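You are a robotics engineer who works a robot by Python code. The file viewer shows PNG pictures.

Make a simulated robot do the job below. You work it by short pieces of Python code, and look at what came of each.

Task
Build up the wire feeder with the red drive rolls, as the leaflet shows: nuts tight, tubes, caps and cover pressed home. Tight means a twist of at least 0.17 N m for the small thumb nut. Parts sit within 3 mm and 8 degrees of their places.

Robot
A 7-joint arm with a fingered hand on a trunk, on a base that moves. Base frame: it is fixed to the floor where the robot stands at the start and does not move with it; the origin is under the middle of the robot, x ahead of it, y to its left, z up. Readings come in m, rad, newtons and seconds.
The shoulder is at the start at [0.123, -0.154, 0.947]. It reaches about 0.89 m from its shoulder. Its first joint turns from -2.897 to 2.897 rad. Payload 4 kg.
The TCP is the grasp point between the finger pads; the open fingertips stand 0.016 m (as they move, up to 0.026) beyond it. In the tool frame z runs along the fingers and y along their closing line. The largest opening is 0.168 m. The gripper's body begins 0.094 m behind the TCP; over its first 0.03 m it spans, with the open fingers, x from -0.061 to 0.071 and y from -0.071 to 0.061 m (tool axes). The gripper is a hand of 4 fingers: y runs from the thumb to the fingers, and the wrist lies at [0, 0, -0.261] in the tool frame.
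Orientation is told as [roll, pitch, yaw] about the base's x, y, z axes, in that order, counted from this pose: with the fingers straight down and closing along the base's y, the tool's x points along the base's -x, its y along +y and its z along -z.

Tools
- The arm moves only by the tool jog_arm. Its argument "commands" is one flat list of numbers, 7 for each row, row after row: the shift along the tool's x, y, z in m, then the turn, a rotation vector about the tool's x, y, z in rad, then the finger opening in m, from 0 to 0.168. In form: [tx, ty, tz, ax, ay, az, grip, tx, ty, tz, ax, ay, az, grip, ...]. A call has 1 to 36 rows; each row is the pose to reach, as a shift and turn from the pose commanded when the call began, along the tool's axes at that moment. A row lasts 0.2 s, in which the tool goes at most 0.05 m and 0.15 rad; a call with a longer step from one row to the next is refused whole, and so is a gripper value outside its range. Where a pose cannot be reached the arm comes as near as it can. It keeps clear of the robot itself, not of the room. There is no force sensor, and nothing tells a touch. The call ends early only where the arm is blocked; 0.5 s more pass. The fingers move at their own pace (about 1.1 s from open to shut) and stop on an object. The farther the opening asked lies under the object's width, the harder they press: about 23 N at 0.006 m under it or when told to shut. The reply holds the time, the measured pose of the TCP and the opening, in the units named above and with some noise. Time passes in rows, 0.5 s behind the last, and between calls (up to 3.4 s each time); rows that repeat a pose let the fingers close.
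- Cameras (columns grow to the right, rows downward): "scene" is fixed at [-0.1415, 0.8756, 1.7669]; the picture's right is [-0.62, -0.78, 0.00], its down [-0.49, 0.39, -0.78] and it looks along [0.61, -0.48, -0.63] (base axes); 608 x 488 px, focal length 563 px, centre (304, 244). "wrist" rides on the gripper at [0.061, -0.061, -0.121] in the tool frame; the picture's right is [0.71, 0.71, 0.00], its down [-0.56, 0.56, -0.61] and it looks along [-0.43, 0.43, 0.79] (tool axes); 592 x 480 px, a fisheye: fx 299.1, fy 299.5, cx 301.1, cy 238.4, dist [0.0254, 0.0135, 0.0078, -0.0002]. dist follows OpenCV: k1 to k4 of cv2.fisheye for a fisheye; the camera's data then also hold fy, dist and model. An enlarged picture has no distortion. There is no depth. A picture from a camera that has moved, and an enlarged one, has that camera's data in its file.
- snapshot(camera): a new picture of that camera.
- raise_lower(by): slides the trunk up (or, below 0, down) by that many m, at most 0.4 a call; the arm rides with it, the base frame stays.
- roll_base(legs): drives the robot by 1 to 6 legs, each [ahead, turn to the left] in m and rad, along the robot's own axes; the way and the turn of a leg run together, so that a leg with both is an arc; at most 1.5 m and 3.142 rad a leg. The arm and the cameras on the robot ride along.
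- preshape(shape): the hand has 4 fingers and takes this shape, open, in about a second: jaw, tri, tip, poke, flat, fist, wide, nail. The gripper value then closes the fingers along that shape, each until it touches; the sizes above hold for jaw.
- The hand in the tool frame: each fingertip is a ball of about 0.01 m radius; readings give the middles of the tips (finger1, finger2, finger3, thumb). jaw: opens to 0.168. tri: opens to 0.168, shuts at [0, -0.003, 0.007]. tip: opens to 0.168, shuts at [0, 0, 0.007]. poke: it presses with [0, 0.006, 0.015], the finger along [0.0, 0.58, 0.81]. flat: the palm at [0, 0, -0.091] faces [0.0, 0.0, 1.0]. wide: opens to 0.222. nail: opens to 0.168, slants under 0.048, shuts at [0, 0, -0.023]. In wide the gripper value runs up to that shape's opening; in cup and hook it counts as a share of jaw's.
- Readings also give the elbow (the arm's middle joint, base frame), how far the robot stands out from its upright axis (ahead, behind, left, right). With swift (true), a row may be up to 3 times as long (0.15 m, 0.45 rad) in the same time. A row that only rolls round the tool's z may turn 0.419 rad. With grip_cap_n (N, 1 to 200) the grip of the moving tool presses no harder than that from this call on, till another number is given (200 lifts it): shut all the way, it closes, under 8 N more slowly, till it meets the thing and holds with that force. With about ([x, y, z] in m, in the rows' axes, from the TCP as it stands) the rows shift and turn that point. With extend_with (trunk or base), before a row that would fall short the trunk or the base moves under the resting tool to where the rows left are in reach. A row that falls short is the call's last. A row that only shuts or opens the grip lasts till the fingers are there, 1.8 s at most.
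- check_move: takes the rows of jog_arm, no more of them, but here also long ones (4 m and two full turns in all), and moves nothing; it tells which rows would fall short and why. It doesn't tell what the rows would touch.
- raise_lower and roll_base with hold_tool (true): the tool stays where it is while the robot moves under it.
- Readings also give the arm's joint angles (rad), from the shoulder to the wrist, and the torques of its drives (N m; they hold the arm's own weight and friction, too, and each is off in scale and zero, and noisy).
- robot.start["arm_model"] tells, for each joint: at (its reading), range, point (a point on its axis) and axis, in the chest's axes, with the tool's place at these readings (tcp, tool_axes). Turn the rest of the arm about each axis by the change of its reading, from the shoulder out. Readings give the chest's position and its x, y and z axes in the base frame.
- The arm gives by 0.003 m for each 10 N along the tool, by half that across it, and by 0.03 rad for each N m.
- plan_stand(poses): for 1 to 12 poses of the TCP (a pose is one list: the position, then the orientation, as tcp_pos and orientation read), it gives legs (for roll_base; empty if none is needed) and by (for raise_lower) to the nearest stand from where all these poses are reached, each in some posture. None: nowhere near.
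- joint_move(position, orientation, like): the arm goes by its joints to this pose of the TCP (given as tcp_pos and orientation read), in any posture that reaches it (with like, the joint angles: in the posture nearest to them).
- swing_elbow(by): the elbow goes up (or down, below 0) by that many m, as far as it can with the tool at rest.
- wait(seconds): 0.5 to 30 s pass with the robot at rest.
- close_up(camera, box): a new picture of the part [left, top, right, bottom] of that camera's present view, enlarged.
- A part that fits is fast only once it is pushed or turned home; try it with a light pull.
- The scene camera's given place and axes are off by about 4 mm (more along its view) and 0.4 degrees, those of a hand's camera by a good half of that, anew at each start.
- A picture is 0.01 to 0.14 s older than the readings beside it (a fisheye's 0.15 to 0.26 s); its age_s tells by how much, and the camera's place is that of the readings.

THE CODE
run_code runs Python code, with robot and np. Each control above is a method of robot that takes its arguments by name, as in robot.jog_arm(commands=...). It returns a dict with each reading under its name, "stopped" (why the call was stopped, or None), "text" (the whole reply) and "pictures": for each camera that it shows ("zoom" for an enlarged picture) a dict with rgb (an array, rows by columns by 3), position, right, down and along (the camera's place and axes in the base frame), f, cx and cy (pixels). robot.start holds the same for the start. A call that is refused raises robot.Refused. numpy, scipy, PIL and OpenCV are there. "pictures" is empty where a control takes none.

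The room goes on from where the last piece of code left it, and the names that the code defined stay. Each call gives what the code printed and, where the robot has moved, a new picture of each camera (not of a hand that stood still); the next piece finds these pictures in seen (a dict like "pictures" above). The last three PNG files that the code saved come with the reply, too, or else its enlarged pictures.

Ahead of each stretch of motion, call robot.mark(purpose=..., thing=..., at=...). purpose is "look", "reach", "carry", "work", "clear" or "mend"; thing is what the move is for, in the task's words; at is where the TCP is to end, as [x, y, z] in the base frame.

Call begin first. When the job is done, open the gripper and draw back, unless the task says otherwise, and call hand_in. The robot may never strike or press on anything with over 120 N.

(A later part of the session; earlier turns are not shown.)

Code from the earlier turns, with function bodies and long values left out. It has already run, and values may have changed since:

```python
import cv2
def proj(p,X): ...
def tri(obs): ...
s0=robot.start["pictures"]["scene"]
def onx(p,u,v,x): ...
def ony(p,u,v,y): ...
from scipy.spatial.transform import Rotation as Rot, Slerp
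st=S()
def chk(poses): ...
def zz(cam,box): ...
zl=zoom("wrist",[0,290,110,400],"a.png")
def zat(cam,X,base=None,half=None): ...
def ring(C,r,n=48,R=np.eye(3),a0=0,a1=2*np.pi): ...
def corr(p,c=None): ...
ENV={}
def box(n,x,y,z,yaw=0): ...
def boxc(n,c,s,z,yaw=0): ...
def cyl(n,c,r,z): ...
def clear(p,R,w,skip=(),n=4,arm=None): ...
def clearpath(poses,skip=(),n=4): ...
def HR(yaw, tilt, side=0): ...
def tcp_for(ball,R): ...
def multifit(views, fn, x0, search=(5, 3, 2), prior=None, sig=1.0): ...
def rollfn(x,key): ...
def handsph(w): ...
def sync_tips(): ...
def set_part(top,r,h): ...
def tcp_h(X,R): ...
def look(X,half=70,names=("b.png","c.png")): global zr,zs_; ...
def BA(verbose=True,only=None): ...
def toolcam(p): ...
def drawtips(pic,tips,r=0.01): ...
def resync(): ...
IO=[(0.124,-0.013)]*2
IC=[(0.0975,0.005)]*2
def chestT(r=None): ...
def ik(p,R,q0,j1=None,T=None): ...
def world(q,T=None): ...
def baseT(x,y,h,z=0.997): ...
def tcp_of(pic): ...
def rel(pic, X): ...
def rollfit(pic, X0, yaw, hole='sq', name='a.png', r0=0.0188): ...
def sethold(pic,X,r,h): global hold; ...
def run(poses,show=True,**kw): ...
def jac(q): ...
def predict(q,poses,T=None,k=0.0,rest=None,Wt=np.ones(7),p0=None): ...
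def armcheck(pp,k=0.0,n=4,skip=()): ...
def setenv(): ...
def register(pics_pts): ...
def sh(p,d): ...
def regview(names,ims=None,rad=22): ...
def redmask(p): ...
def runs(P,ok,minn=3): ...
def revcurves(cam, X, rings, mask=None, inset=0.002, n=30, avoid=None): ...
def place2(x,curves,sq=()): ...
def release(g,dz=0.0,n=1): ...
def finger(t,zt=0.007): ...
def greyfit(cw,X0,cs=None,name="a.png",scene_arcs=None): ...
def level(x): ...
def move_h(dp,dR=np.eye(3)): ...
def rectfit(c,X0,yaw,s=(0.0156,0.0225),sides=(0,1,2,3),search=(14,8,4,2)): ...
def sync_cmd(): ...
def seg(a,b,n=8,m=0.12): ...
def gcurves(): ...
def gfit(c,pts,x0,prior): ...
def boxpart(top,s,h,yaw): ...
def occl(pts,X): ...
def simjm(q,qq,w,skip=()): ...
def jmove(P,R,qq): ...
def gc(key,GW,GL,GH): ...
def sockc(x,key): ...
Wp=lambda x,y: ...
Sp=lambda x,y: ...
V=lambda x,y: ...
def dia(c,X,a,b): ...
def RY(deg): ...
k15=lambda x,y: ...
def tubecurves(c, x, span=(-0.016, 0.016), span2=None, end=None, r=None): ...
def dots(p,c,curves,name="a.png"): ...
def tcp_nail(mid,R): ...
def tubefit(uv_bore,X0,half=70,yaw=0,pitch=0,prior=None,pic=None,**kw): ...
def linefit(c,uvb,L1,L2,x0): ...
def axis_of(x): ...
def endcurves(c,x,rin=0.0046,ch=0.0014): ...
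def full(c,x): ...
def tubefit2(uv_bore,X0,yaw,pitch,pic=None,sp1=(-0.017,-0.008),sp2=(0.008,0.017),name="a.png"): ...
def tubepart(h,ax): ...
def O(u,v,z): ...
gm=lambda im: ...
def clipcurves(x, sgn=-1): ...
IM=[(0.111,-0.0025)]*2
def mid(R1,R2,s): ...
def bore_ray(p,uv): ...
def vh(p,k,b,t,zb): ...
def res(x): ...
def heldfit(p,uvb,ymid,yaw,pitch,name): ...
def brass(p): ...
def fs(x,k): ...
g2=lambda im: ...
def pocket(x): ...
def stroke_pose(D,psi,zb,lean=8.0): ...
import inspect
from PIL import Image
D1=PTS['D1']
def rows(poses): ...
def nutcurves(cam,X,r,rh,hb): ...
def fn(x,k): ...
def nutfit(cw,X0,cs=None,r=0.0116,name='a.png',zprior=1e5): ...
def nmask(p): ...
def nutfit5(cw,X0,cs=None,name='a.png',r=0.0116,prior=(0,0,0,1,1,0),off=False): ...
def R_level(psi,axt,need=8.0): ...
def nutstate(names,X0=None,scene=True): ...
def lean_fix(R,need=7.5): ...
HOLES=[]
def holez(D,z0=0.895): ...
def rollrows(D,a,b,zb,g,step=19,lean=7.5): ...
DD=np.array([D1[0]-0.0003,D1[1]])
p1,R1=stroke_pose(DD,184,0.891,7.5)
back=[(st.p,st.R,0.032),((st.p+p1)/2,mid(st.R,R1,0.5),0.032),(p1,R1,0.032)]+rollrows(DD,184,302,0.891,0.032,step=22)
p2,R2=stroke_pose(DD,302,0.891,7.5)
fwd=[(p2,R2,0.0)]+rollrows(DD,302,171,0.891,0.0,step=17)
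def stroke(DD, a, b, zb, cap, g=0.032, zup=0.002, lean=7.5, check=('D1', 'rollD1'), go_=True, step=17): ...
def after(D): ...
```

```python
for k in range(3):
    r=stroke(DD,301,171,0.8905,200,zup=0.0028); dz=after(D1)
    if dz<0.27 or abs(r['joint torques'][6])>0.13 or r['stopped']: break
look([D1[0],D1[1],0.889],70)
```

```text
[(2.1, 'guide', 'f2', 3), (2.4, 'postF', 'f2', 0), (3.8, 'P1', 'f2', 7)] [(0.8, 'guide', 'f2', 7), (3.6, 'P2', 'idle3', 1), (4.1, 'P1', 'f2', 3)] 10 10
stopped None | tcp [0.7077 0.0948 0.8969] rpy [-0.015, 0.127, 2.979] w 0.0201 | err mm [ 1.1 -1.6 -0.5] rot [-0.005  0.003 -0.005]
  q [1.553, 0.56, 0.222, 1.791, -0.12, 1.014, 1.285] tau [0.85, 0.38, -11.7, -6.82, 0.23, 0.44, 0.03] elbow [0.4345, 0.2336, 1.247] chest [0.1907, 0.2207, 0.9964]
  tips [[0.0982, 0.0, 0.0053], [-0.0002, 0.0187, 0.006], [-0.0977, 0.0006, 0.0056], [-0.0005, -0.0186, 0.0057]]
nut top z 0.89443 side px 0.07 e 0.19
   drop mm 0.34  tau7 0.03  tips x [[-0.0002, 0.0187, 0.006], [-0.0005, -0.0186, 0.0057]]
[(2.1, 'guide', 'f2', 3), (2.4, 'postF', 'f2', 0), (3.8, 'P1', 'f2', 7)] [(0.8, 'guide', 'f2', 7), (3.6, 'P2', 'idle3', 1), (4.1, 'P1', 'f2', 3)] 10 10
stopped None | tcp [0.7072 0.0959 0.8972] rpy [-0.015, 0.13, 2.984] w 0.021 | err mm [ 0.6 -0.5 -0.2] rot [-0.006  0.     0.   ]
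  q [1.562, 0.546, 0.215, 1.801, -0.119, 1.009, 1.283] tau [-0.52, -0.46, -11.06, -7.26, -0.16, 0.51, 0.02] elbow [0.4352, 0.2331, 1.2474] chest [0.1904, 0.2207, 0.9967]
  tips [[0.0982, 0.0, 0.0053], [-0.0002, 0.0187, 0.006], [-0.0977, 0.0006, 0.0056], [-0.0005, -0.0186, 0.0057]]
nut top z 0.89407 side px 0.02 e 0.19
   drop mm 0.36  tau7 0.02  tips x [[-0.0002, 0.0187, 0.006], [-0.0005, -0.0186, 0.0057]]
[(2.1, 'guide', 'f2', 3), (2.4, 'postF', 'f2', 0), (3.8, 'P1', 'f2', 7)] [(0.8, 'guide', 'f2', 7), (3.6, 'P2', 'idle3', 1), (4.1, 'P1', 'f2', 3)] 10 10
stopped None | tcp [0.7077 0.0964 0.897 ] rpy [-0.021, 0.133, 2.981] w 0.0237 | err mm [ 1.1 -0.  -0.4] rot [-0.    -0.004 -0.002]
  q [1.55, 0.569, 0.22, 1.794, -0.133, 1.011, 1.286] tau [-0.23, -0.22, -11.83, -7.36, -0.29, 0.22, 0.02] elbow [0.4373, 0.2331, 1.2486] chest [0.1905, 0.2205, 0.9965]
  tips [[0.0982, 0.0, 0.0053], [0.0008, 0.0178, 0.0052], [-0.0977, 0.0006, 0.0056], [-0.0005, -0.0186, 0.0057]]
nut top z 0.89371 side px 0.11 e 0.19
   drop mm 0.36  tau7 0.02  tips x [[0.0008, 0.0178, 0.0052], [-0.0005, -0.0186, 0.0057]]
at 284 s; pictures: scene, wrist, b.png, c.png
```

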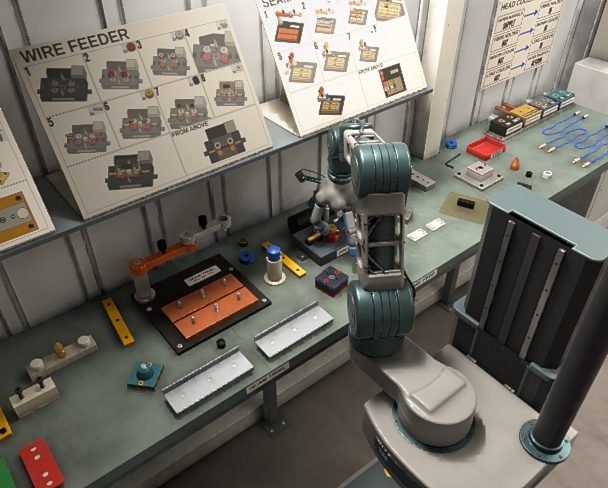

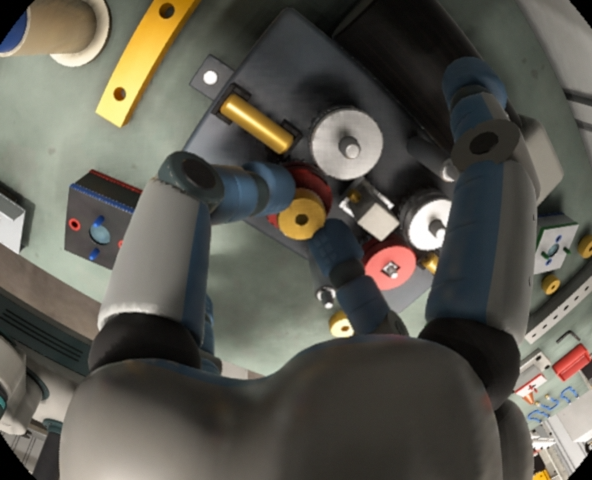

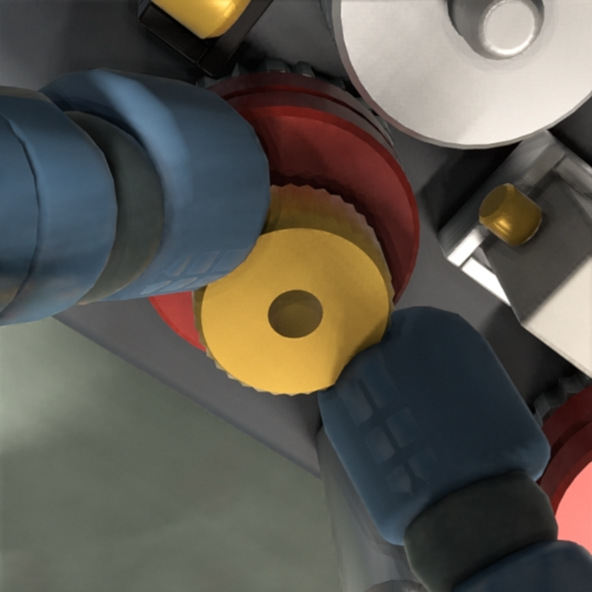

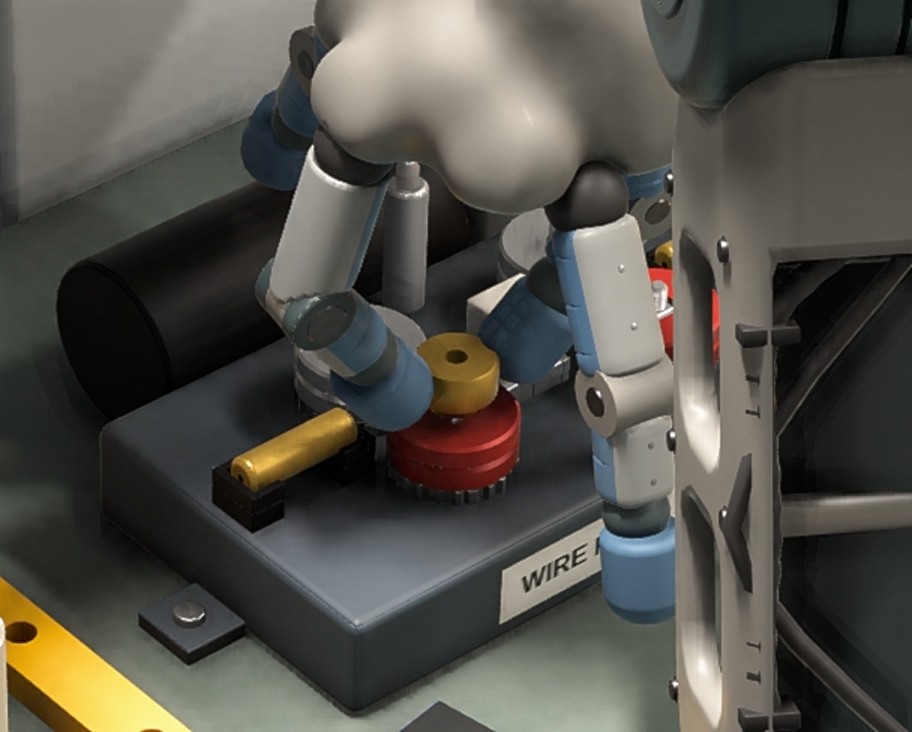

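```python
for k in range(3):
    r=stroke(DD,301,171,0.8898,200,zup=0.003); dz=after(D1)
    if dz<0.27 or abs(r['joint torques'][6])>0.13 or r['stopped']: break
look([D1[0],D1[1],0.889],70)
```

```text
[(1.6, 'guide', 'f2', 3), (2.4, 'postF', 'f2', 0), (3.4, 'P1', 'f2', 7)] [(0.2, 'guide', 'f2', 7), (2.9, 'P2', 'idle3', 1), (3.6, 'P1', 'f2', 3)] 10 10
stopped None | tcp [0.7074 0.0966 0.8969] rpy [-0.016, 0.13, 2.978] w 0.0211 | err mm [0.8 0.2 0.2] rot [-0.005  0.    -0.006]
  q [1.543, 0.571, 0.22, 1.794, -0.119, 1.009, 1.283] tau [-0.07, 0.1, -11.73, -7.24, -0.21, 0.23, 0.05] elbow [0.4346, 0.2358, 1.244] chest [0.1906, 0.2207, 0.9965]
  tips [[0.0987, -0.0006, 0.0042], [-0.0006, 0.0171, 0.0054], [-0.0982, -0.0005, 0.0044], [0.0009, -0.018, 0.0064]]
nut top z 0.89339 side px 0.17 e 0.19
   drop mm 0.32  tau7 0.05  tips x [[-0.0006, 0.0171, 0.0054], [0.0009, -0.018, 0.0064]]
[(1.6, 'guide', 'f2', 3), (2.4, 'postF', 'f2', 0), (3.4, 'P1', 'f2', 7)] [(0.2, 'guide', 'f2', 7), (2.9, 'P2', 'idle3', 1), (3.6, 'P1', 'f2', 3)] 10 10
stopped None | tcp [0.7078 0.0966 0.8963] rpy [-0.014, 0.13, 2.978] w 0.0224 | err mm [ 1.2  0.2 -0.4] rot [-0.007  0.    -0.006]
  q [1.562, 0.545, 0.215, 1.801, -0.115, 1.005, 1.286] tau [-0.19, -0.61, -11.21, -7.48, -0.17, 0.42, 0.04] elbow [0.4341, 0.2316, 1.2486] chest [0.1916, 0.2204, 0.9958]
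  tips [[0.0969, 0.0005, 0.0051], [-0.0002, 0.0184, 0.0054], [-0.0965, -0.0004, 0.0052], [0.0004, -0.0188, 0.0057]]
nut top z 0.89306 side px 0.09 e 0.18
   drop mm 0.33  tau7 0.04  tips x [[-0.0002, 0.0184, 0.0054], [0.0004, -0.0188, 0.0057]]
[(1.6, 'guide', 'f2', 3), (2.4, 'postF', 'f2', 0), (3.4, 'P1', 'f2', 7)] [(0.2, 'guide', 'f2', 7), (2.9, 'P2', 'idle3', 1), (3.6, 'P1', 'f2', 3)] 10 10
stopped None | tcp [0.7077 0.0952 0.8959] rpy [-0.019, 0.126, 2.984] w 0.021 | err mm [ 1.1 -1.2 -0.8] rot [-0.001  0.003  0.001]
  q [1.555, 0.562, 0.222, 1.794, -0.127, 1.011, 1.281] tau [0.39, -0.65, -12.86, -9.2, -0.42, -0.54, -0.01] elbow [0.4366, 0.2299, 1.248] chest [0.1906, 0.2208, 0.9977]
  tips [[0.0983, 0.0006, 0.0034], [0.0004, 0.0182, 0.0053], [-0.0993, -0.0004, 0.0044], [0.0004, -0.0188, 0.0057]]
nut top z 0.89269 side px 0.11 e 0.18
   drop mm 0.37  tau7 -0.01  tips x [[0.0004, 0.0182, 0.0053], [0.0004, -0.0188, 0.0057]]
at 302 s; pictures: scene, wrist, b.png, c.png
```

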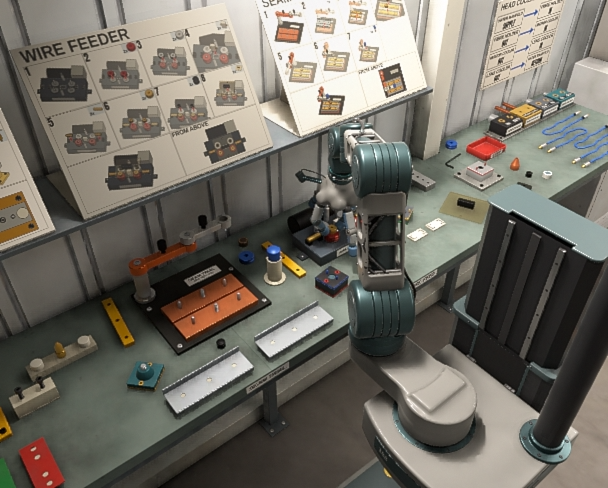

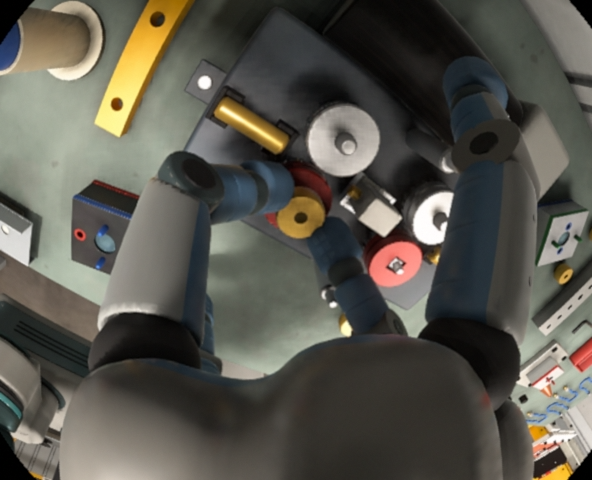

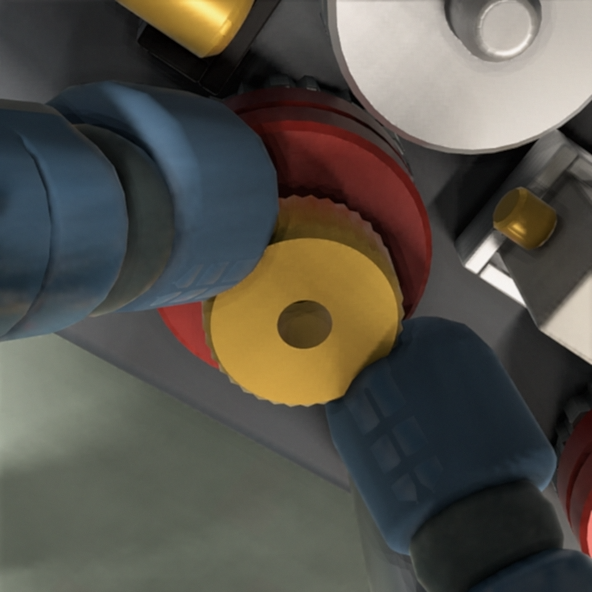

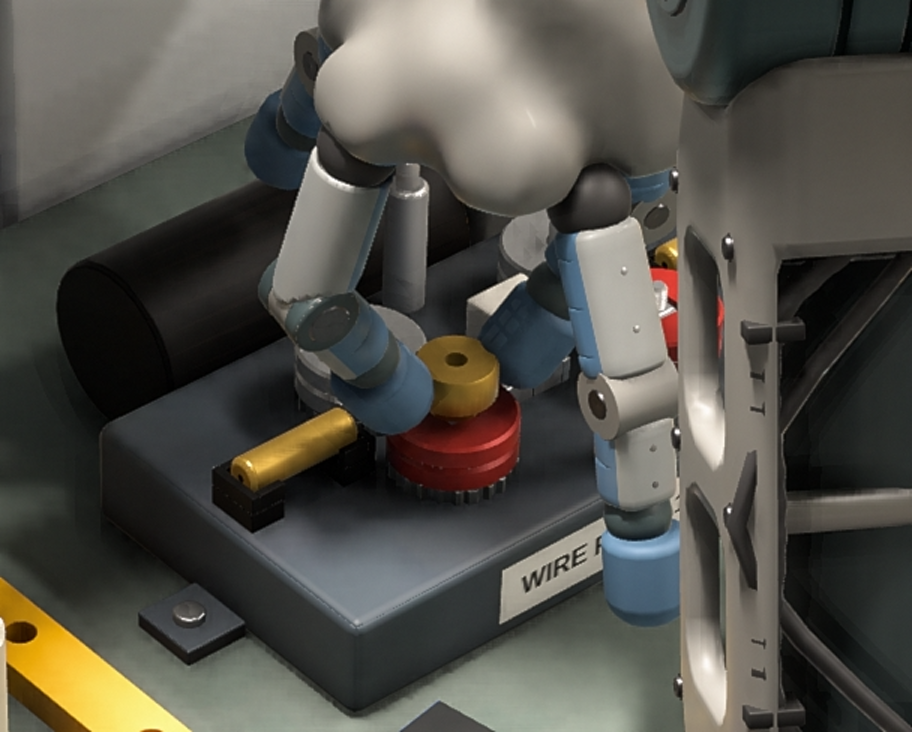

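```python
for k in range(3):
    r=stroke(DD,301,171,0.8894,200,zup=0.0032); dz=after(D1)
    if dz<0.29 or abs(r['joint torques'][6])>0.11 or r['stopped']: break
look([D1[0],D1[1],0.889],70)
```

```text
[(1.4, 'guide', 'f2', 3), (2.4, 'postF', 'f2', 0), (3.2, 'P1', 'f2', 7)] [(-0.1, 'guide', 'f2', 7), (2.5, 'P2', 'idle3', 1), (3.4, 'P1', 'f2', 3)] 10 10
stopped None | tcp [0.7077 0.0952 0.8959] rpy [-0.016, 0.127, 2.975] w 0.0241 | err mm [ 1.1 -1.2 -0.4] rot [-0.004  0.003 -0.009]
  q [1.539, 0.579, 0.225, 1.789, -0.122, 1.012, 1.283] tau [-0.59, -0.48, -11.19, -7.37, -0.26, 0.52, 0.03] elbow [0.4361, 0.2356, 1.2443] chest [0.1907, 0.2207, 0.9976]
  tips [[0.0977, 0.0, 0.0053], [0.0001, 0.0168, 0.0051], [-0.0993, -0.0004, 0.0044], [-0.0002, -0.0188, 0.0054]]
nut top z 0.89232 side px 0.12 e 0.19
   drop mm 0.37  tau7 0.03  tips x [[0.0001, 0.0168, 0.0051], [-0.0002, -0.0188, 0.0054]]
[(1.4, 'guide', 'f2', 3), (2.4, 'postF', 'f2', 0), (3.2, 'P1', 'f2', 7)] [(-0.1, 'guide', 'f2', 7), (2.5, 'P2', 'idle3', 1), (3.4, 'P1', 'f2', 3)] 10 10
stopped None | tcp [0.7065 0.0964 0.897 ] rpy [-0.018, 0.133, 2.976] w 0.0236 | err mm [-0.1 -0.   0.7] rot [-0.003 -0.003 -0.008]
  q [1.566, 0.545, 0.215, 1.805, -0.127, 1.004, 1.295] tau [-0.1, -0.32, -11.89, -7.09, -0.22, 0.29, 0.02] elbow [0.4339, 0.2339, 1.249] chest [0.1905, 0.2205, 0.9981]
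  tips [[0.0967, -0.0002, 0.0052], [-0.0002, 0.0177, 0.0048], [-0.108, -0.0004, 0.0002], [0.0, -0.0182, 0.006]]
nut top z 0.89202 side px 0.12 e 0.19
   drop mm 0.30  tau7 0.02  tips x [[-0.0002, 0.0177, 0.0048], [0.0, -0.0182, 0.006]]
[(1.4, 'guide', 'f2', 3), (2.4, 'postF', 'f2', 0), (3.2, 'P1', 'f2', 7)] [(-0.1, 'guide', 'f2', 7), (2.5, 'P2', 'idle3', 1), (3.4, 'P1', 'f2', 3)] 10 10
stopped None | tcp [0.7097 0.0975 0.8978] rpy [-0.017, 0.13, 2.988] w 0.0214 | err mm [3.1 1.1 1.5] rot [-0.004 -0.     0.004]
  q [1.58, 0.524, 0.215, 1.794, -0.126, 1.012, 1.29] tau [1.61, 1.33, -10.34, -5.07, 0.65, 1.94, 0.21] elbow [0.4377, 0.2299, 1.2452] chest [0.1916, 0.2205, 0.9969]
  tips [[0.099, -0.0002, 0.005], [0.0002, 0.0187, 0.0057], [-0.0992, -0.0008, 0.004], [0.0, -0.0182, 0.006]]
nut top z 0.89191 side px 0.12 e 0.19
   drop mm 0.11  tau7 0.21  tips x [[0.0002, 0.0187, 0.0057], [0.0, -0.0182, 0.006]]
at 319 s; pictures: scene, wrist, b.png, c.png
```

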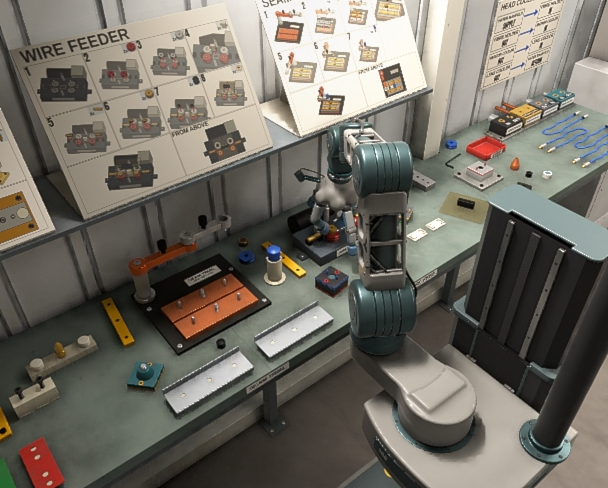

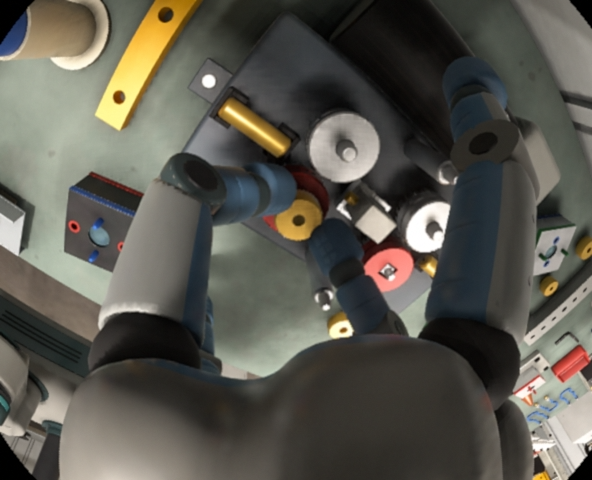

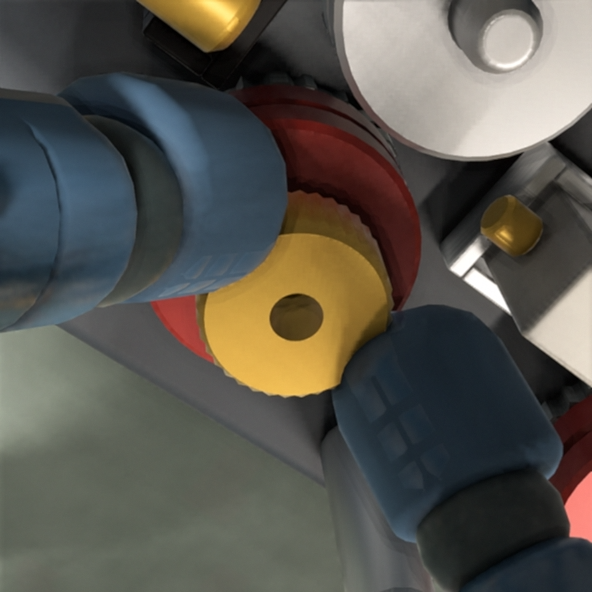

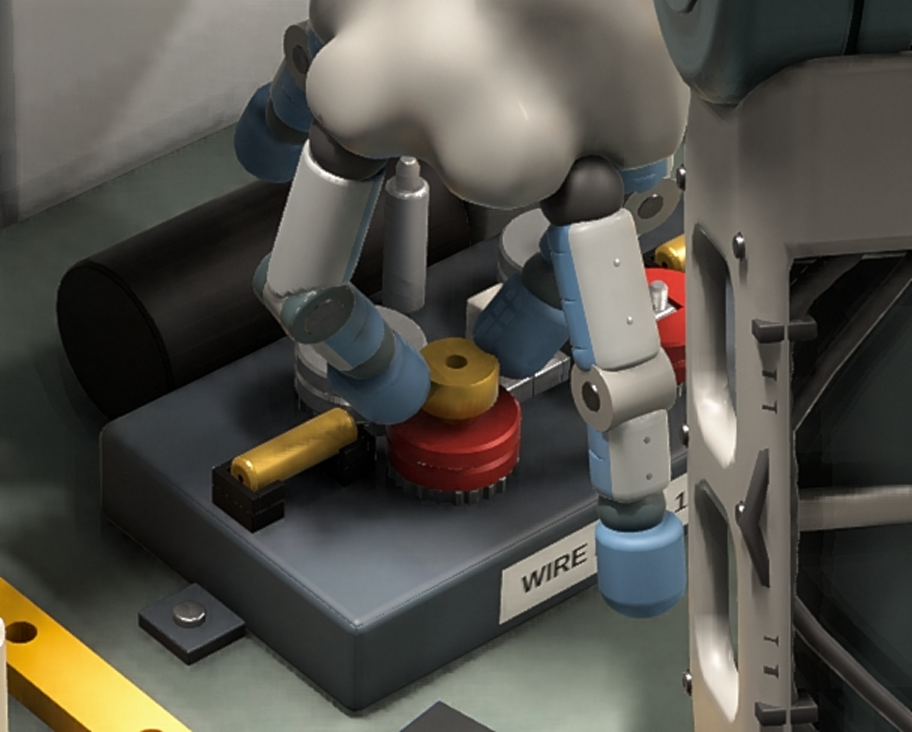

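```python
DD2=np.array([D1[0]-0.0006,D1[1]+0.0002])
stroke(DD2,260,226,0.8878,200,zup=0.0046,go_=False,step=5)
r=stroke(DD2,260,226,0.8878,200,zup=0.0046,step=5)
print(r['joint torques'])
look([D1[0],D1[1],0.889],70)
```

```text
[(0.2, 'P1', 'f2', 7), (1.3, 'guide', 'f2', 3), (2.4, 'postF', 'f2', 0)] [(2.7, 'guide', 'f2', 8), (3.4, 'P1', 'f2', 0), (4.0, 'rollD2', 'idle3', 0)] 8 9
[(0.2, 'P1', 'f2', 7), (1.3, 'guide', 'f2', 3), (2.4, 'postF', 'f2', 0)] [(2.7, 'guide', 'f2', 8), (3.4, 'P1', 'f2', 0), (4.0, 'rollD2', 'idle3', 0)] 8 9
stopped None | tcp [0.7107 0.0984 0.8948] rpy [0.097, 0.093, -2.324] w 0.0227 | err mm [4.4 1.8 0.1] rot [-0.    -0.003  0.01 ]
  q [1.632, 0.447, 0.197, 1.827, -0.129, 0.997, 0.351] tau [3.49, 2.57, -10.22, -5.98, 1.3, 0.97, 0.23] elbow [0.4307, 0.2232, 1.2495] chest [0.1913, 0.2207, 0.9969]
  tips [[0.1085, -0.0006, -0.0003], [0.0002, 0.0187, 0.0057], [-0.0974, -0.0002, 0.0058], [0.0002, -0.0163, 0.0048]]
[3.49, 2.57, -10.22, -5.98, 1.3, 0.97, 0.23]
at 325 s; pictures: scene, wrist, b.png, c.png
```

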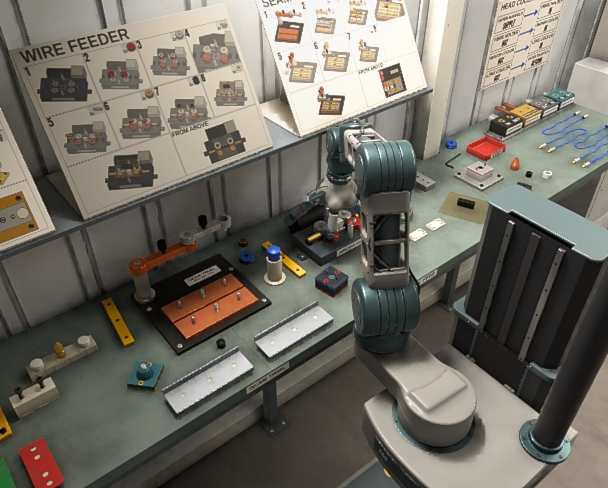

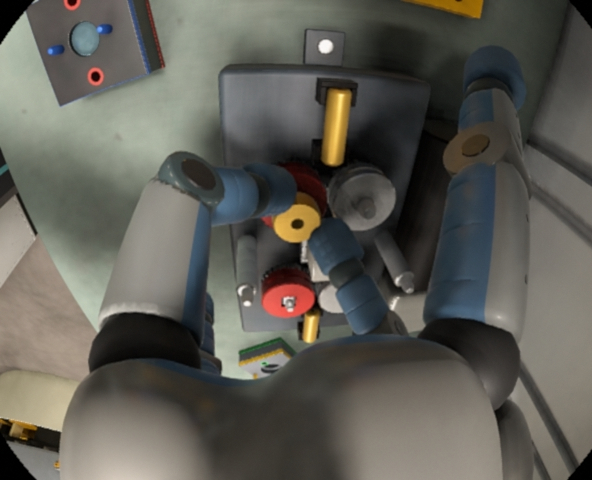

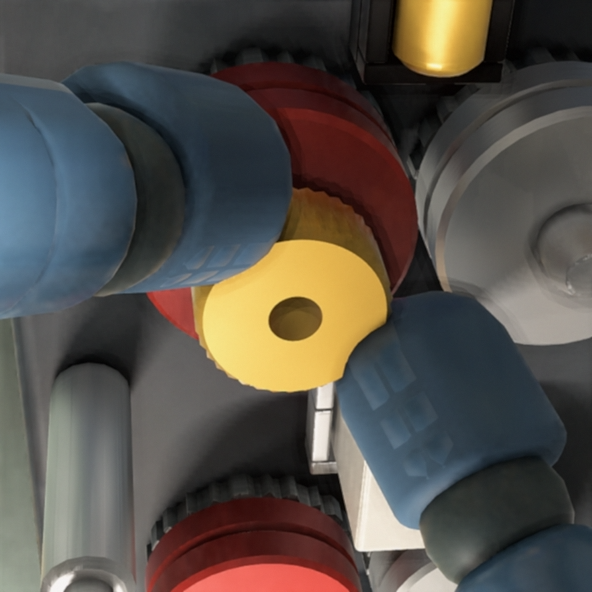

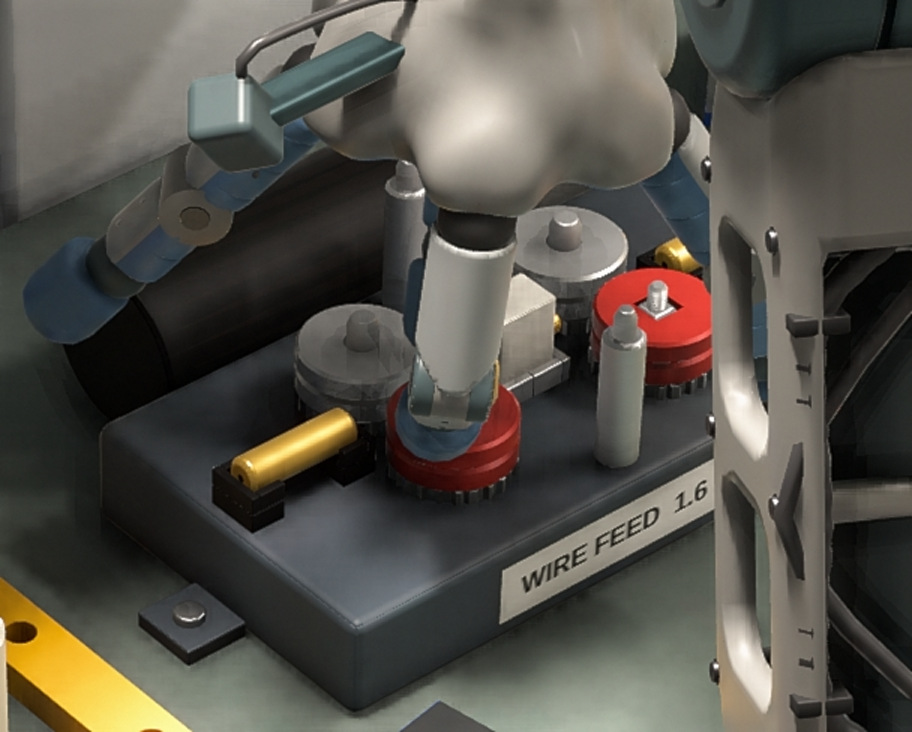

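```python
cyl('nut1',D1[:2],0.0122,(0.880,0.892)) if False else None
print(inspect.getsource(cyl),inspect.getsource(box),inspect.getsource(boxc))
for k in ['shelf','pillar','gb','gbar','yg','ygp1','ygp2','nutB','nutC','nutA','cover','coverh','optbase','opt','allen1','allen2','tray1','tray2','gearbox','motor','block','wall','leaf0','leaf7']: print(k,ENV[k])
```

```text
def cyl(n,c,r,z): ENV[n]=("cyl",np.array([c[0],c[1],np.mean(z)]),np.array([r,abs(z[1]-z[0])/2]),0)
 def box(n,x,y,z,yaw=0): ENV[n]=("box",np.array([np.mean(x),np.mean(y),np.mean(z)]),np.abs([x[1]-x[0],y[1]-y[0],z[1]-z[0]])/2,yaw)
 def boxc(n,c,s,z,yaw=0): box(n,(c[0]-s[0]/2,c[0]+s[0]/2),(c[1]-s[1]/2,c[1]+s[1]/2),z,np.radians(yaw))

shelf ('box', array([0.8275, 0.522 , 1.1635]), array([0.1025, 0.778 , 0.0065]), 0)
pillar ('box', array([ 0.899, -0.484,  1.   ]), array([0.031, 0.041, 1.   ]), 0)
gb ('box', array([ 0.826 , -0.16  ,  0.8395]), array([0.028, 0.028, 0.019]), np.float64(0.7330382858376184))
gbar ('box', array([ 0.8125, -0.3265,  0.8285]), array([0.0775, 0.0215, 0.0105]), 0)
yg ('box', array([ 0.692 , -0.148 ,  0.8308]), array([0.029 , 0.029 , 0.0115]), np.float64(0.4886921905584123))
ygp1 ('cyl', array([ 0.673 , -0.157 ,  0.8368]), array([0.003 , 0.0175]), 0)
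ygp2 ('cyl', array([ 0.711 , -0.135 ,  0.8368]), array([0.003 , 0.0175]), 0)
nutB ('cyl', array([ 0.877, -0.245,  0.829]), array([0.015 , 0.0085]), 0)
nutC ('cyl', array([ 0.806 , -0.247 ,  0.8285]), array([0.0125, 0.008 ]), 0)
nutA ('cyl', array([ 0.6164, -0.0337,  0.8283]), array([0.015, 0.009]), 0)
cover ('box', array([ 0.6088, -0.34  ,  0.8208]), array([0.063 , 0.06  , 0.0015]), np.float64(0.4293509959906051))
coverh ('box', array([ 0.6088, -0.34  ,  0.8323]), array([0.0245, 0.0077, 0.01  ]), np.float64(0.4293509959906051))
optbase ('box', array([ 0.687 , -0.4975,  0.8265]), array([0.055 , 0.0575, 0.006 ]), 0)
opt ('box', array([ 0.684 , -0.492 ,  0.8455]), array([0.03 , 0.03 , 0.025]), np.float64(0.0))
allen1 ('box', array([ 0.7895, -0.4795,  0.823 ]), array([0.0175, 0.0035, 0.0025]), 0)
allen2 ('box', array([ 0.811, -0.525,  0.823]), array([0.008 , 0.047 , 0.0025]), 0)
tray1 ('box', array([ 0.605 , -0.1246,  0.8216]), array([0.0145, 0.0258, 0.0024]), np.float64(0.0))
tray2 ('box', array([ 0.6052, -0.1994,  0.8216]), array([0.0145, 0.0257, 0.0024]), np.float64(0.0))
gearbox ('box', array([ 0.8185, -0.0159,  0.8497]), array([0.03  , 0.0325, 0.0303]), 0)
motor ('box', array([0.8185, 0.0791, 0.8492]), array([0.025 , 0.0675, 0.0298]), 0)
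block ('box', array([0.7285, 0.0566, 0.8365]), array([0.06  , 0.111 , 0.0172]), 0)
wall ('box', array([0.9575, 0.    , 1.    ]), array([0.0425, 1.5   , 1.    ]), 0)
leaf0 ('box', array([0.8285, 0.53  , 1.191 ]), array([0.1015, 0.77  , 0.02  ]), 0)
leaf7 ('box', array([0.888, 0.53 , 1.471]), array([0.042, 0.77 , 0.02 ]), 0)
at 325 s; pictures: none, as the robot has not moved
```

```python
cyl('nut1',D1[:2],0.0122,(0.880,0.892))
box('bracket',(0.80,0.915),(-0.255,-0.225),(1.05,1.157))
NC=np.array([0.806,-0.248,0.837]); st.part=None
sv=st.idle
res=[]
for phi in range(170,340,5):
    best=None
    for t in (0,3,6):
      for s in (-4,-2,0,2,4):
        R=HR(phi,-t,s); p=tcp_for([NC[0],NC[1],0.8335],R)
        st.idle=IO; a=clear(p,R,0.036,skip=('nutC','bench'),n=1)
        st.idle=IM; b=clear(p,R,0.022,skip=('nutC','bench'),n=1)
        m=min(a[0],b[0]); res.append((phi,t,s,m))
    L=[x for x in res if x[0]==phi]
    print(phi,' | '.join('t%d s%d %.1f %s/%s'%(x[1],x[2],*x[3]) for x in [max([y for y in L if y[1]==t],key=lambda y:y[3][0]) for t in (0,3,6)]))
st.idle=sv
```

```text
170 t0 s-4 -35.6 bracket/wrist | t3 s-4 -32.8 bracket/wrist | t6 s-4 -21.5 wall/idle1
175 t0 s-4 -35.4 bracket/wrist | t3 s-4 -32.9 bracket/wrist | t6 s-4 -23.0 wall/idle1
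180 t0 s-4 -35.3 bracket/wrist | t3 s-4 -32.8 bracket/wrist | t6 s-4 -23.6 wall/idle1
185 t0 s-4 -35.4 bracket/wrist | t3 s-4 -32.7 bracket/wrist | t6 s-4 -23.3 wall/idle1
190 t0 s-4 -35.6 bracket/wrist | t3 s-4 -32.4 bracket/wrist | t6 s4 -22.2 bracket/wrist
195 t0 s-4 -35.9 bracket/wrist | t3 s-4 -32.1 bracket/wrist | t6 s4 -21.2 bracket/wrist
200 t0 s-4 -36.4 bracket/wrist | t3 s-4 -31.6 bracket/wrist | t6 s4 -20.3 bracket/wrist
205 t0 s-4 -37.1 bracket/wrist | t3 s-4 -31.1 bracket/wrist | t6 s4 -19.9 bracket/j7
210 t0 s-4 -37.8 bracket/wrist | t3 s-4 -30.8 bracket/wrist | t6 s4 -19.6 bracket/j7
215 t0 s-4 -38.7 bracket/wrist | t3 s-4 -30.7 bracket/wrist | t6 s4 -19.5 bracket/j7
220 t0 s-4 -39.7 bracket/wrist | t3 s4 -30.3 bracket/wrist | t6 s4 -19.7 bracket/j7
225 t0 s4 -39.8 bracket/wrist | t3 s4 -29.9 bracket/wrist | t6 s4 -20.1 bracket/j7
230 t0 s4 -38.7 bracket/wrist | t3 s4 -29.7 bracket/wrist | t6 s4 -20.6 bracket/j7
235 t0 s4 -37.7 bracket/wrist | t3 s4 -29.7 bracket/wrist | t6 s-4 -20.5 bracket/j7
240 t0 s4 -36.8 bracket/wrist | t3 s4 -29.8 bracket/wrist | t6 s-4 -20.6 bracket/j7
245 t0 s4 -36.1 bracket/wrist | t3 s4 -30.1 bracket/wrist | t6 s-4 -20.9 bracket/j7
250 t0 s4 -35.4 bracket/wrist | t3 s4 -30.6 bracket/wrist | t6 s-4 -21.3 bracket/wrist
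255 t0 s4 -34.9 bracket/wrist | t3 s4 -31.2 bracket/wrist | t6 s-4 -22.2 bracket/wrist
260 t0 s4 -34.6 bracket/wrist | t3 s4 -31.7 bracket/wrist | t6 s4 -22.7 bracket/j7
265 t0 s4 -34.4 bracket/wrist | t3 s4 -32.2 bracket/wrist | t6 s4 -22.7 bracket/j7
270 t0 s4 -34.3 bracket/wrist | t3 s4 -32.5 bracket/wrist | t6 s4 -22.6 bracket/j7
275 t0 s4 -34.4 bracket/wrist | t3 s4 -32.7 bracket/wrist | t6 s4 -22.5 bracket/j7
280 t0 s4 -34.6 bracket/wrist | t3 s4 -32.9 bracket/wrist | t6 s4 -22.2 bracket/j7
285 t0 s4 -34.9 bracket/wrist | t3 s4 -32.9 bracket/wrist | t6 s4 -21.8 bracket/j7
290 t0 s4 -35.4 bracket/wrist | t3 s4 -32.7 bracket/wrist | t6 s4 -21.3 bracket/j7
295 t0 s4 -36.0 bracket/wrist | t3 s4 -32.5 bracket/wrist | t6 s4 -20.9 bracket/j7
300 t0 s4 -36.5 bracket/wrist | t3 s4 -32.2 bracket/wrist | t6 s4 -20.6 bracket/j7
305 t0 s4 -37.0 bracket/wrist | t3 s4 -31.8 bracket/wrist | t6 s4 -20.5 bracket/j7
310 t0 s4 -37.3 bracket/wrist | t3 s4 -31.3 bracket/wrist | t6 s4 -20.7 bracket/j7
315 t0 s4 -37.5 bracket/wrist | t3 s4 -30.9 bracket/wrist | t6 s4 -21.1 bracket/j7
320 t0 s4 -37.5 bracket/wrist | t3 s4 -30.7 bracket/wrist | t6 s4 -21.7 bracket/wrist
325 t0 s4 -37.4 bracket/wrist | t3 s4 -30.7 bracket/wrist | t6 s4 -22.7 bracket/wrist
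330 t0 s4 -37.2 bracket/wrist | t3 s4 -30.8 bracket/wrist | t6 s4 -23.8 bracket/wrist
335 t0 s4 -36.9 bracket/wrist | t3 s4 -31.1 bracket/wrist | t6 s4 -25.2 bracket/wrist
at 325 s; pictures: none, as the robot has not moved
```

```python
ENV.pop('bracket')
PICS={}
for k,v in list(globals().items()):
    if isinstance(v,dict) and 'rgb' in v: PICS[k]=v
    elif isinstance(v,dict) and 'pictures' in v and isinstance(v['pictures'],dict):
        for kk,vv in v['pictures'].items(): PICS[k+'.'+kk]=vv
    elif isinstance(v,dict) and k not in('PICS',) and v and all(isinstance(x,dict) and 'rgb' in x for x in v.values()):
        for kk,vv in v.items(): PICS[k+'.'+str(kk)]=vv
Bk=np.array([0.85,-0.24,1.12])
for k,p in PICS.items():
    try:
        uv=proj(p,Bk)[0]; h,w=p['rgb'].shape[:2]; front=(Bk-np.array(p['position']))@np.array(p['along'])
        if 0<uv[0]<w and 0<uv[1]<h and (front>0 or p.get('model')=='fisheye'): print(k,np.round(p['position'],2),round(p['f']),p.get('model'),np.round(uv))
    except Exception as e: print(k,e)
import os; print(sorted(os.listdir('.'))[:20],len(os.listdir('.')))
```

```text
seen.scene [-0.14  0.88  1.77] 563 None [397.  90.]
w0 [ 0.36 -0.32  1.18] 299 fisheye [ 95. 442.]
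s0 [-0.14  0.88  1.77] 563 None [397.  90.]
zl [ 0.4  -0.19  1.13] 656 None [335. 174.]
s1 [-0.14  0.88  1.77] 563 None [397.  90.]
['.link', '.mark', '.new', '.shown', 'a.png', 'b.png', 'c.png', 'now.json', 'pics', 'printed.txt'] 10
at 325 s; pictures: none, as the robot has not moved
```

```python
c=corr(zl); im=c['rgb'].copy()
def drawpts(im,c,pts,col=(255,0,0)):
    for u,v in proj(c,np.array(pts)): cv2.circle(im,(int(u),int(v)),2,col,-1)
drawpts(im,c,[[0.725,-0.256,1.157],[0.915,-0.256,1.157],[0.915,-0.24,1.05],[0.80,-0.24,1.157],[0.806,-0.248,0.837]])
Image.fromarray(cv2.resize(im,None,fx=2,fy=2,interpolation=cv2.INTER_CUBIC)).save('a.png')
z_=zz('scene',[370,60,460,150]); c2=corr(z_); im=z_['rgb'].copy(); drawpts(im,c2,[[0.725,-0.256,1.157],[0.915,-0.256,1.157],[0.915,-0.24,1.05],[0.80,-0.24,1.157]])
Image.fromarray(cv2.resize(im,None,fx=2,fy=2,interpolation=cv2.INTER_CUBIC)).save('b.png')
```

```text
at 325 s; pictures: a.png, b.png
```

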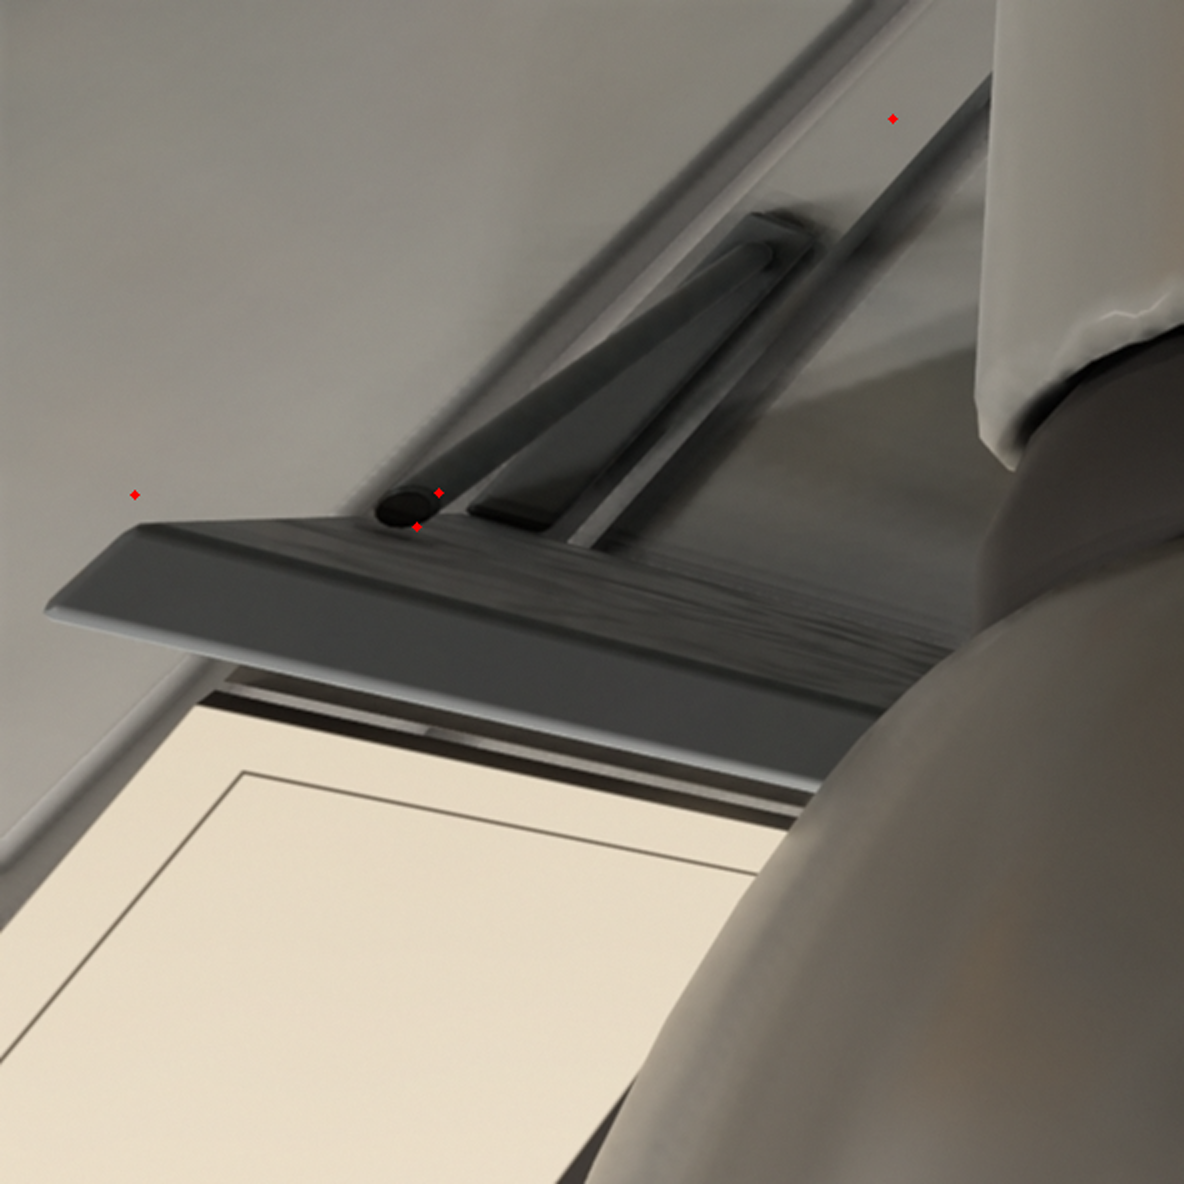

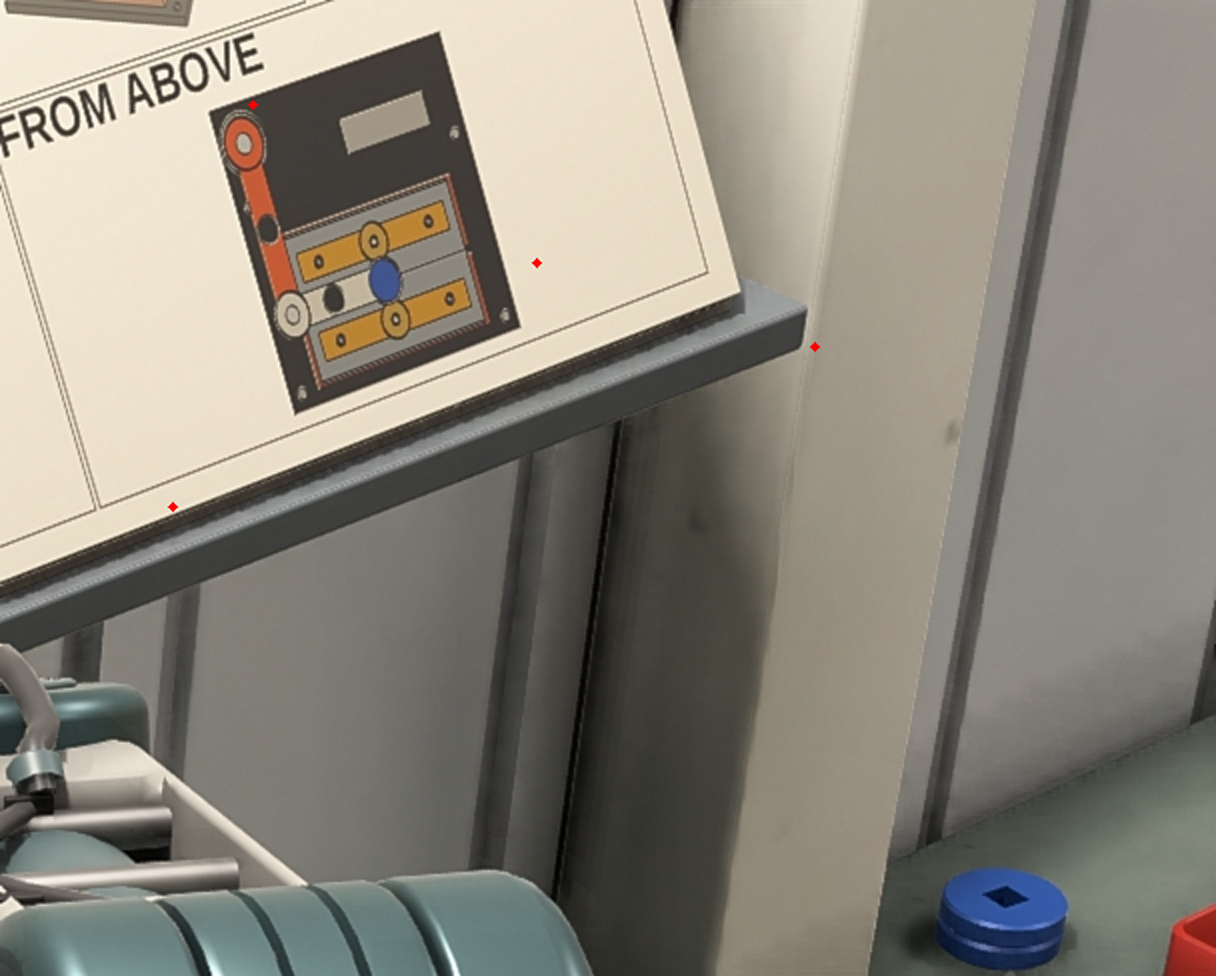

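```python
for xw in (0.915,0.925):
    A=onx(c,510/2,515/2,xw); B_=onx(c,790/2,228/2,xw); Rb=onx(c,762/2,255/2,xw-0.004); Rt=ony(c,405/2,508/2,A[1]); print(xw,A,B_,Rb,Rt)
print(onx(c,140/2,525/2,0.725),onx(c,45/2,610/2,0.725), tri([(c,140/2,525/2),(c2,803/2,345/2)]),tri([(c,45/2,610/2),(c2,806/2,308/2)]))
```

```text
0.915 [ 0.915  -0.2426  1.1575] [ 0.915  -0.2404  1.0836] [ 0.911  -0.2405  1.0919] [ 0.7959 -0.2426  1.1548]
0.925 [ 0.925  -0.2437  1.1579] [ 0.925  -0.2414  1.0826] [ 0.921  -0.2415  1.0911] [ 0.8035 -0.2437  1.1552]
[ 0.725  -0.2532  1.1598] [ 0.725  -0.2534  1.1701] (array([ 0.7253, -0.2527,  1.1591]), [0.0009, 0.0009]) (array([ 0.7255, -0.2526,  1.1689]), [0.0015, 0.0015])
at 325 s; pictures: none, as the robot has not moved
```

```python
for i,s_ in enumerate(np.linspace(0,1,12)):
    X=np.array([0.796,-0.2426,1.155])*(1-s_)+np.array([0.911,-0.2405,1.092])*s_; cyl('rod%d'%i,X[:2],0.006,(X[2]-0.005,X[2]+0.005))
box('shelf',(0.725,0.93),(-0.254,1.3),(1.158,1.170))
sv=st.idle; res=[]
for phi in range(170,345,5):
    for t in (0,3,6):
      for s in (-4,-2,0,2,4):
        R=HR(phi,-t,s); p=tcp_for([NC[0],NC[1],0.8335],R)
        st.idle=IO; a=clear(p,R,0.036,skip=('nutC','bench'),n=1)
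        st.idle=IM; b=clear(p,R,0.022,skip=('nutC','bench'),n=1)
        m=min(a[0],b[0]); res.append((phi,t,s,m))
    L=[x for x in res if x[0]==phi]
    print(phi,' | '.join('t%d s%d %.1f %s/%s'%(x[1],x[2],*x[3]) for x in [max([y for y in L if y[1]==t],key=lambda y:y[3][0]) for t in (0,3,6)]))
st.idle=sv
```

```text
170 t0 s-4 -24.6 wall/idle1 | t3 s-4 -23.2 wall/idle1 | t6 s-4 -21.5 wall/idle1
175 t0 s-4 -26.2 wall/idle1 | t3 s-4 -24.8 wall/idle1 | t6 s-4 -23.0 wall/idle1
180 t0 s-4 -26.8 wall/idle1 | t3 s-4 -25.4 wall/idle1 | t6 s-4 -23.6 wall/idle1
185 t0 s4 -26.2 wall/idle1 | t3 s2 -24.8 wall/idle1 | t6 s4 -23.0 wall/idle1
190 t0 s4 -24.6 wall/idle1 | t3 s4 -23.2 wall/idle1 | t6 s4 -21.5 wall/idle1
195 t0 s4 -22.2 wall/idle1 | t3 s4 -20.8 wall/idle1 | t6 s4 -19.1 wall/idle1
200 t0 s4 -18.8 wall/idle1 | t3 s4 -17.4 wall/idle1 | t6 s4 -15.8 wall/idle1
205 t0 s4 -14.5 wall/idle1 | t3 s4 -13.2 wall/idle1 | t6 s4 -11.6 wall/idle1
210 t0 s4 -9.4 wall/idle1 | t3 s4 -8.2 wall/idle1 | t6 s4 -6.6 wall/idle1
215 t0 s4 -5.4 rod2/wrist | t3 s4 -2.3 wall/idle1 | t6 s4 -0.9 wall/idle1
220 t0 s4 -5.0 rod2/wrist | t3 s4 0.0 rod1/wrist | t6 s4 1.7 gbar/idle3
225 t0 s4 -4.7 rod2/wrist | t3 s4 -3.5 gbar/idle3 | t6 s4 -4.3 gbar/idle3
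230 t0 s4 -6.2 gbar/idle3 | t3 s4 -9.5 gbar/idle3 | t6 s4 -10.8 gbar/idle3
235 t0 s2 -9.2 gb/idle1 | t3 s-4 -12.1 gbar/idle3 | t6 s4 -16.9 gbar/idle3
240 t0 s0 -11.7 rod3/wrist | t3 s-4 -12.1 gbar/idle3 | t6 s-4 -15.1 gbar/idle3
245 t0 s-2 -14.7 rod4/wrist | t3 s-4 -12.4 gb/idle1 | t6 s-4 -12.0 gb/idle1
250 t0 s-2 -17.2 gb/idle1 | t3 s-4 -16.5 gb/idle1 | t6 s0 -14.2 gb/idle1
255 t0 s-4 -20.6 gb/idle1 | t3 s-4 -19.1 gb/idle1 | t6 s0 -14.2 gb/idle1
260 t0 s4 -23.4 gb/idle1 | t3 s-4 -20.0 gb/idle1 | t6 s0 -14.2 gb/idle1
265 t0 s-2 -17.2 gb/idle1 | t3 s4 -16.7 gb/idle1 | t6 s0 -14.2 gb/idle1
270 t0 s4 -11.3 gb/idle1 | t3 s-2 -11.6 gb/idle1 | t6 s4 -10.8 gb/idle1
275 t0 s4 -5.4 gb/idle1 | t3 s4 -6.3 gb/idle1 | t6 s4 -4.9 gb/idle1
280 t0 s4 -1.9 rod2/wrist | t3 s4 -2.1 gbar/idle3 | t6 s4 -3.7 gbar/idle3
285 t0 s4 -1.9 gbar/idle3 | t3 s4 -4.0 gbar/idle3 | t6 s4 -5.5 gbar/idle3
290 t0 s4 -4.3 gbar/idle3 | t3 s4 -6.6 gbar/idle3 | t6 s4 -7.7 gbar/idle3
295 t0 s4 -6.2 gbar/idle3 | t3 s4 -9.4 gbar/idle3 | t6 s4 -10.7 gbar/idle3
300 t0 s4 -6.3 gbar/idle3 | t3 s0 -12.1 gbar/idle3 | t6 s4 -15.1 gbar/idle3
305 t0 s4 -6.3 gbar/idle3 | t3 s0 -12.1 gbar/idle3 | t6 s-2 -18.0 gbar/idle3
310 t0 s4 -6.3 gbar/idle3 | t3 s2 -12.1 gbar/idle3 | t6 s-2 -18.0 gbar/idle3
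315 t0 s4 -6.3 gbar/idle3 | t3 s2 -12.1 gbar/idle3 | t6 s0 -15.7 gbar/idle3
320 t0 s4 -6.3 gbar/idle3 | t3 s2 -9.6 gbar/idle3 | t6 s2 -11.1 gbar/idle3
325 t0 s4 -3.5 wall/idle3 | t3 s4 -5.1 gbar/idle3 | t6 s4 -6.6 gbar/idle3
330 t0 s4 -9.4 wall/idle3 | t3 s4 -10.4 wall/idle3 | t6 s4 -11.1 wall/idle3
335 t0 s4 -14.5 wall/idle3 | t3 s4 -15.5 wall/idle3 | t6 s4 -16.2 wall/idle3
340 t0 s4 -18.8 wall/idle3 | t3 s4 -19.8 wall/idle3 | t6 s4 -20.5 wall/idle3
at 325 s; pictures: none, as the robot has not moved
```

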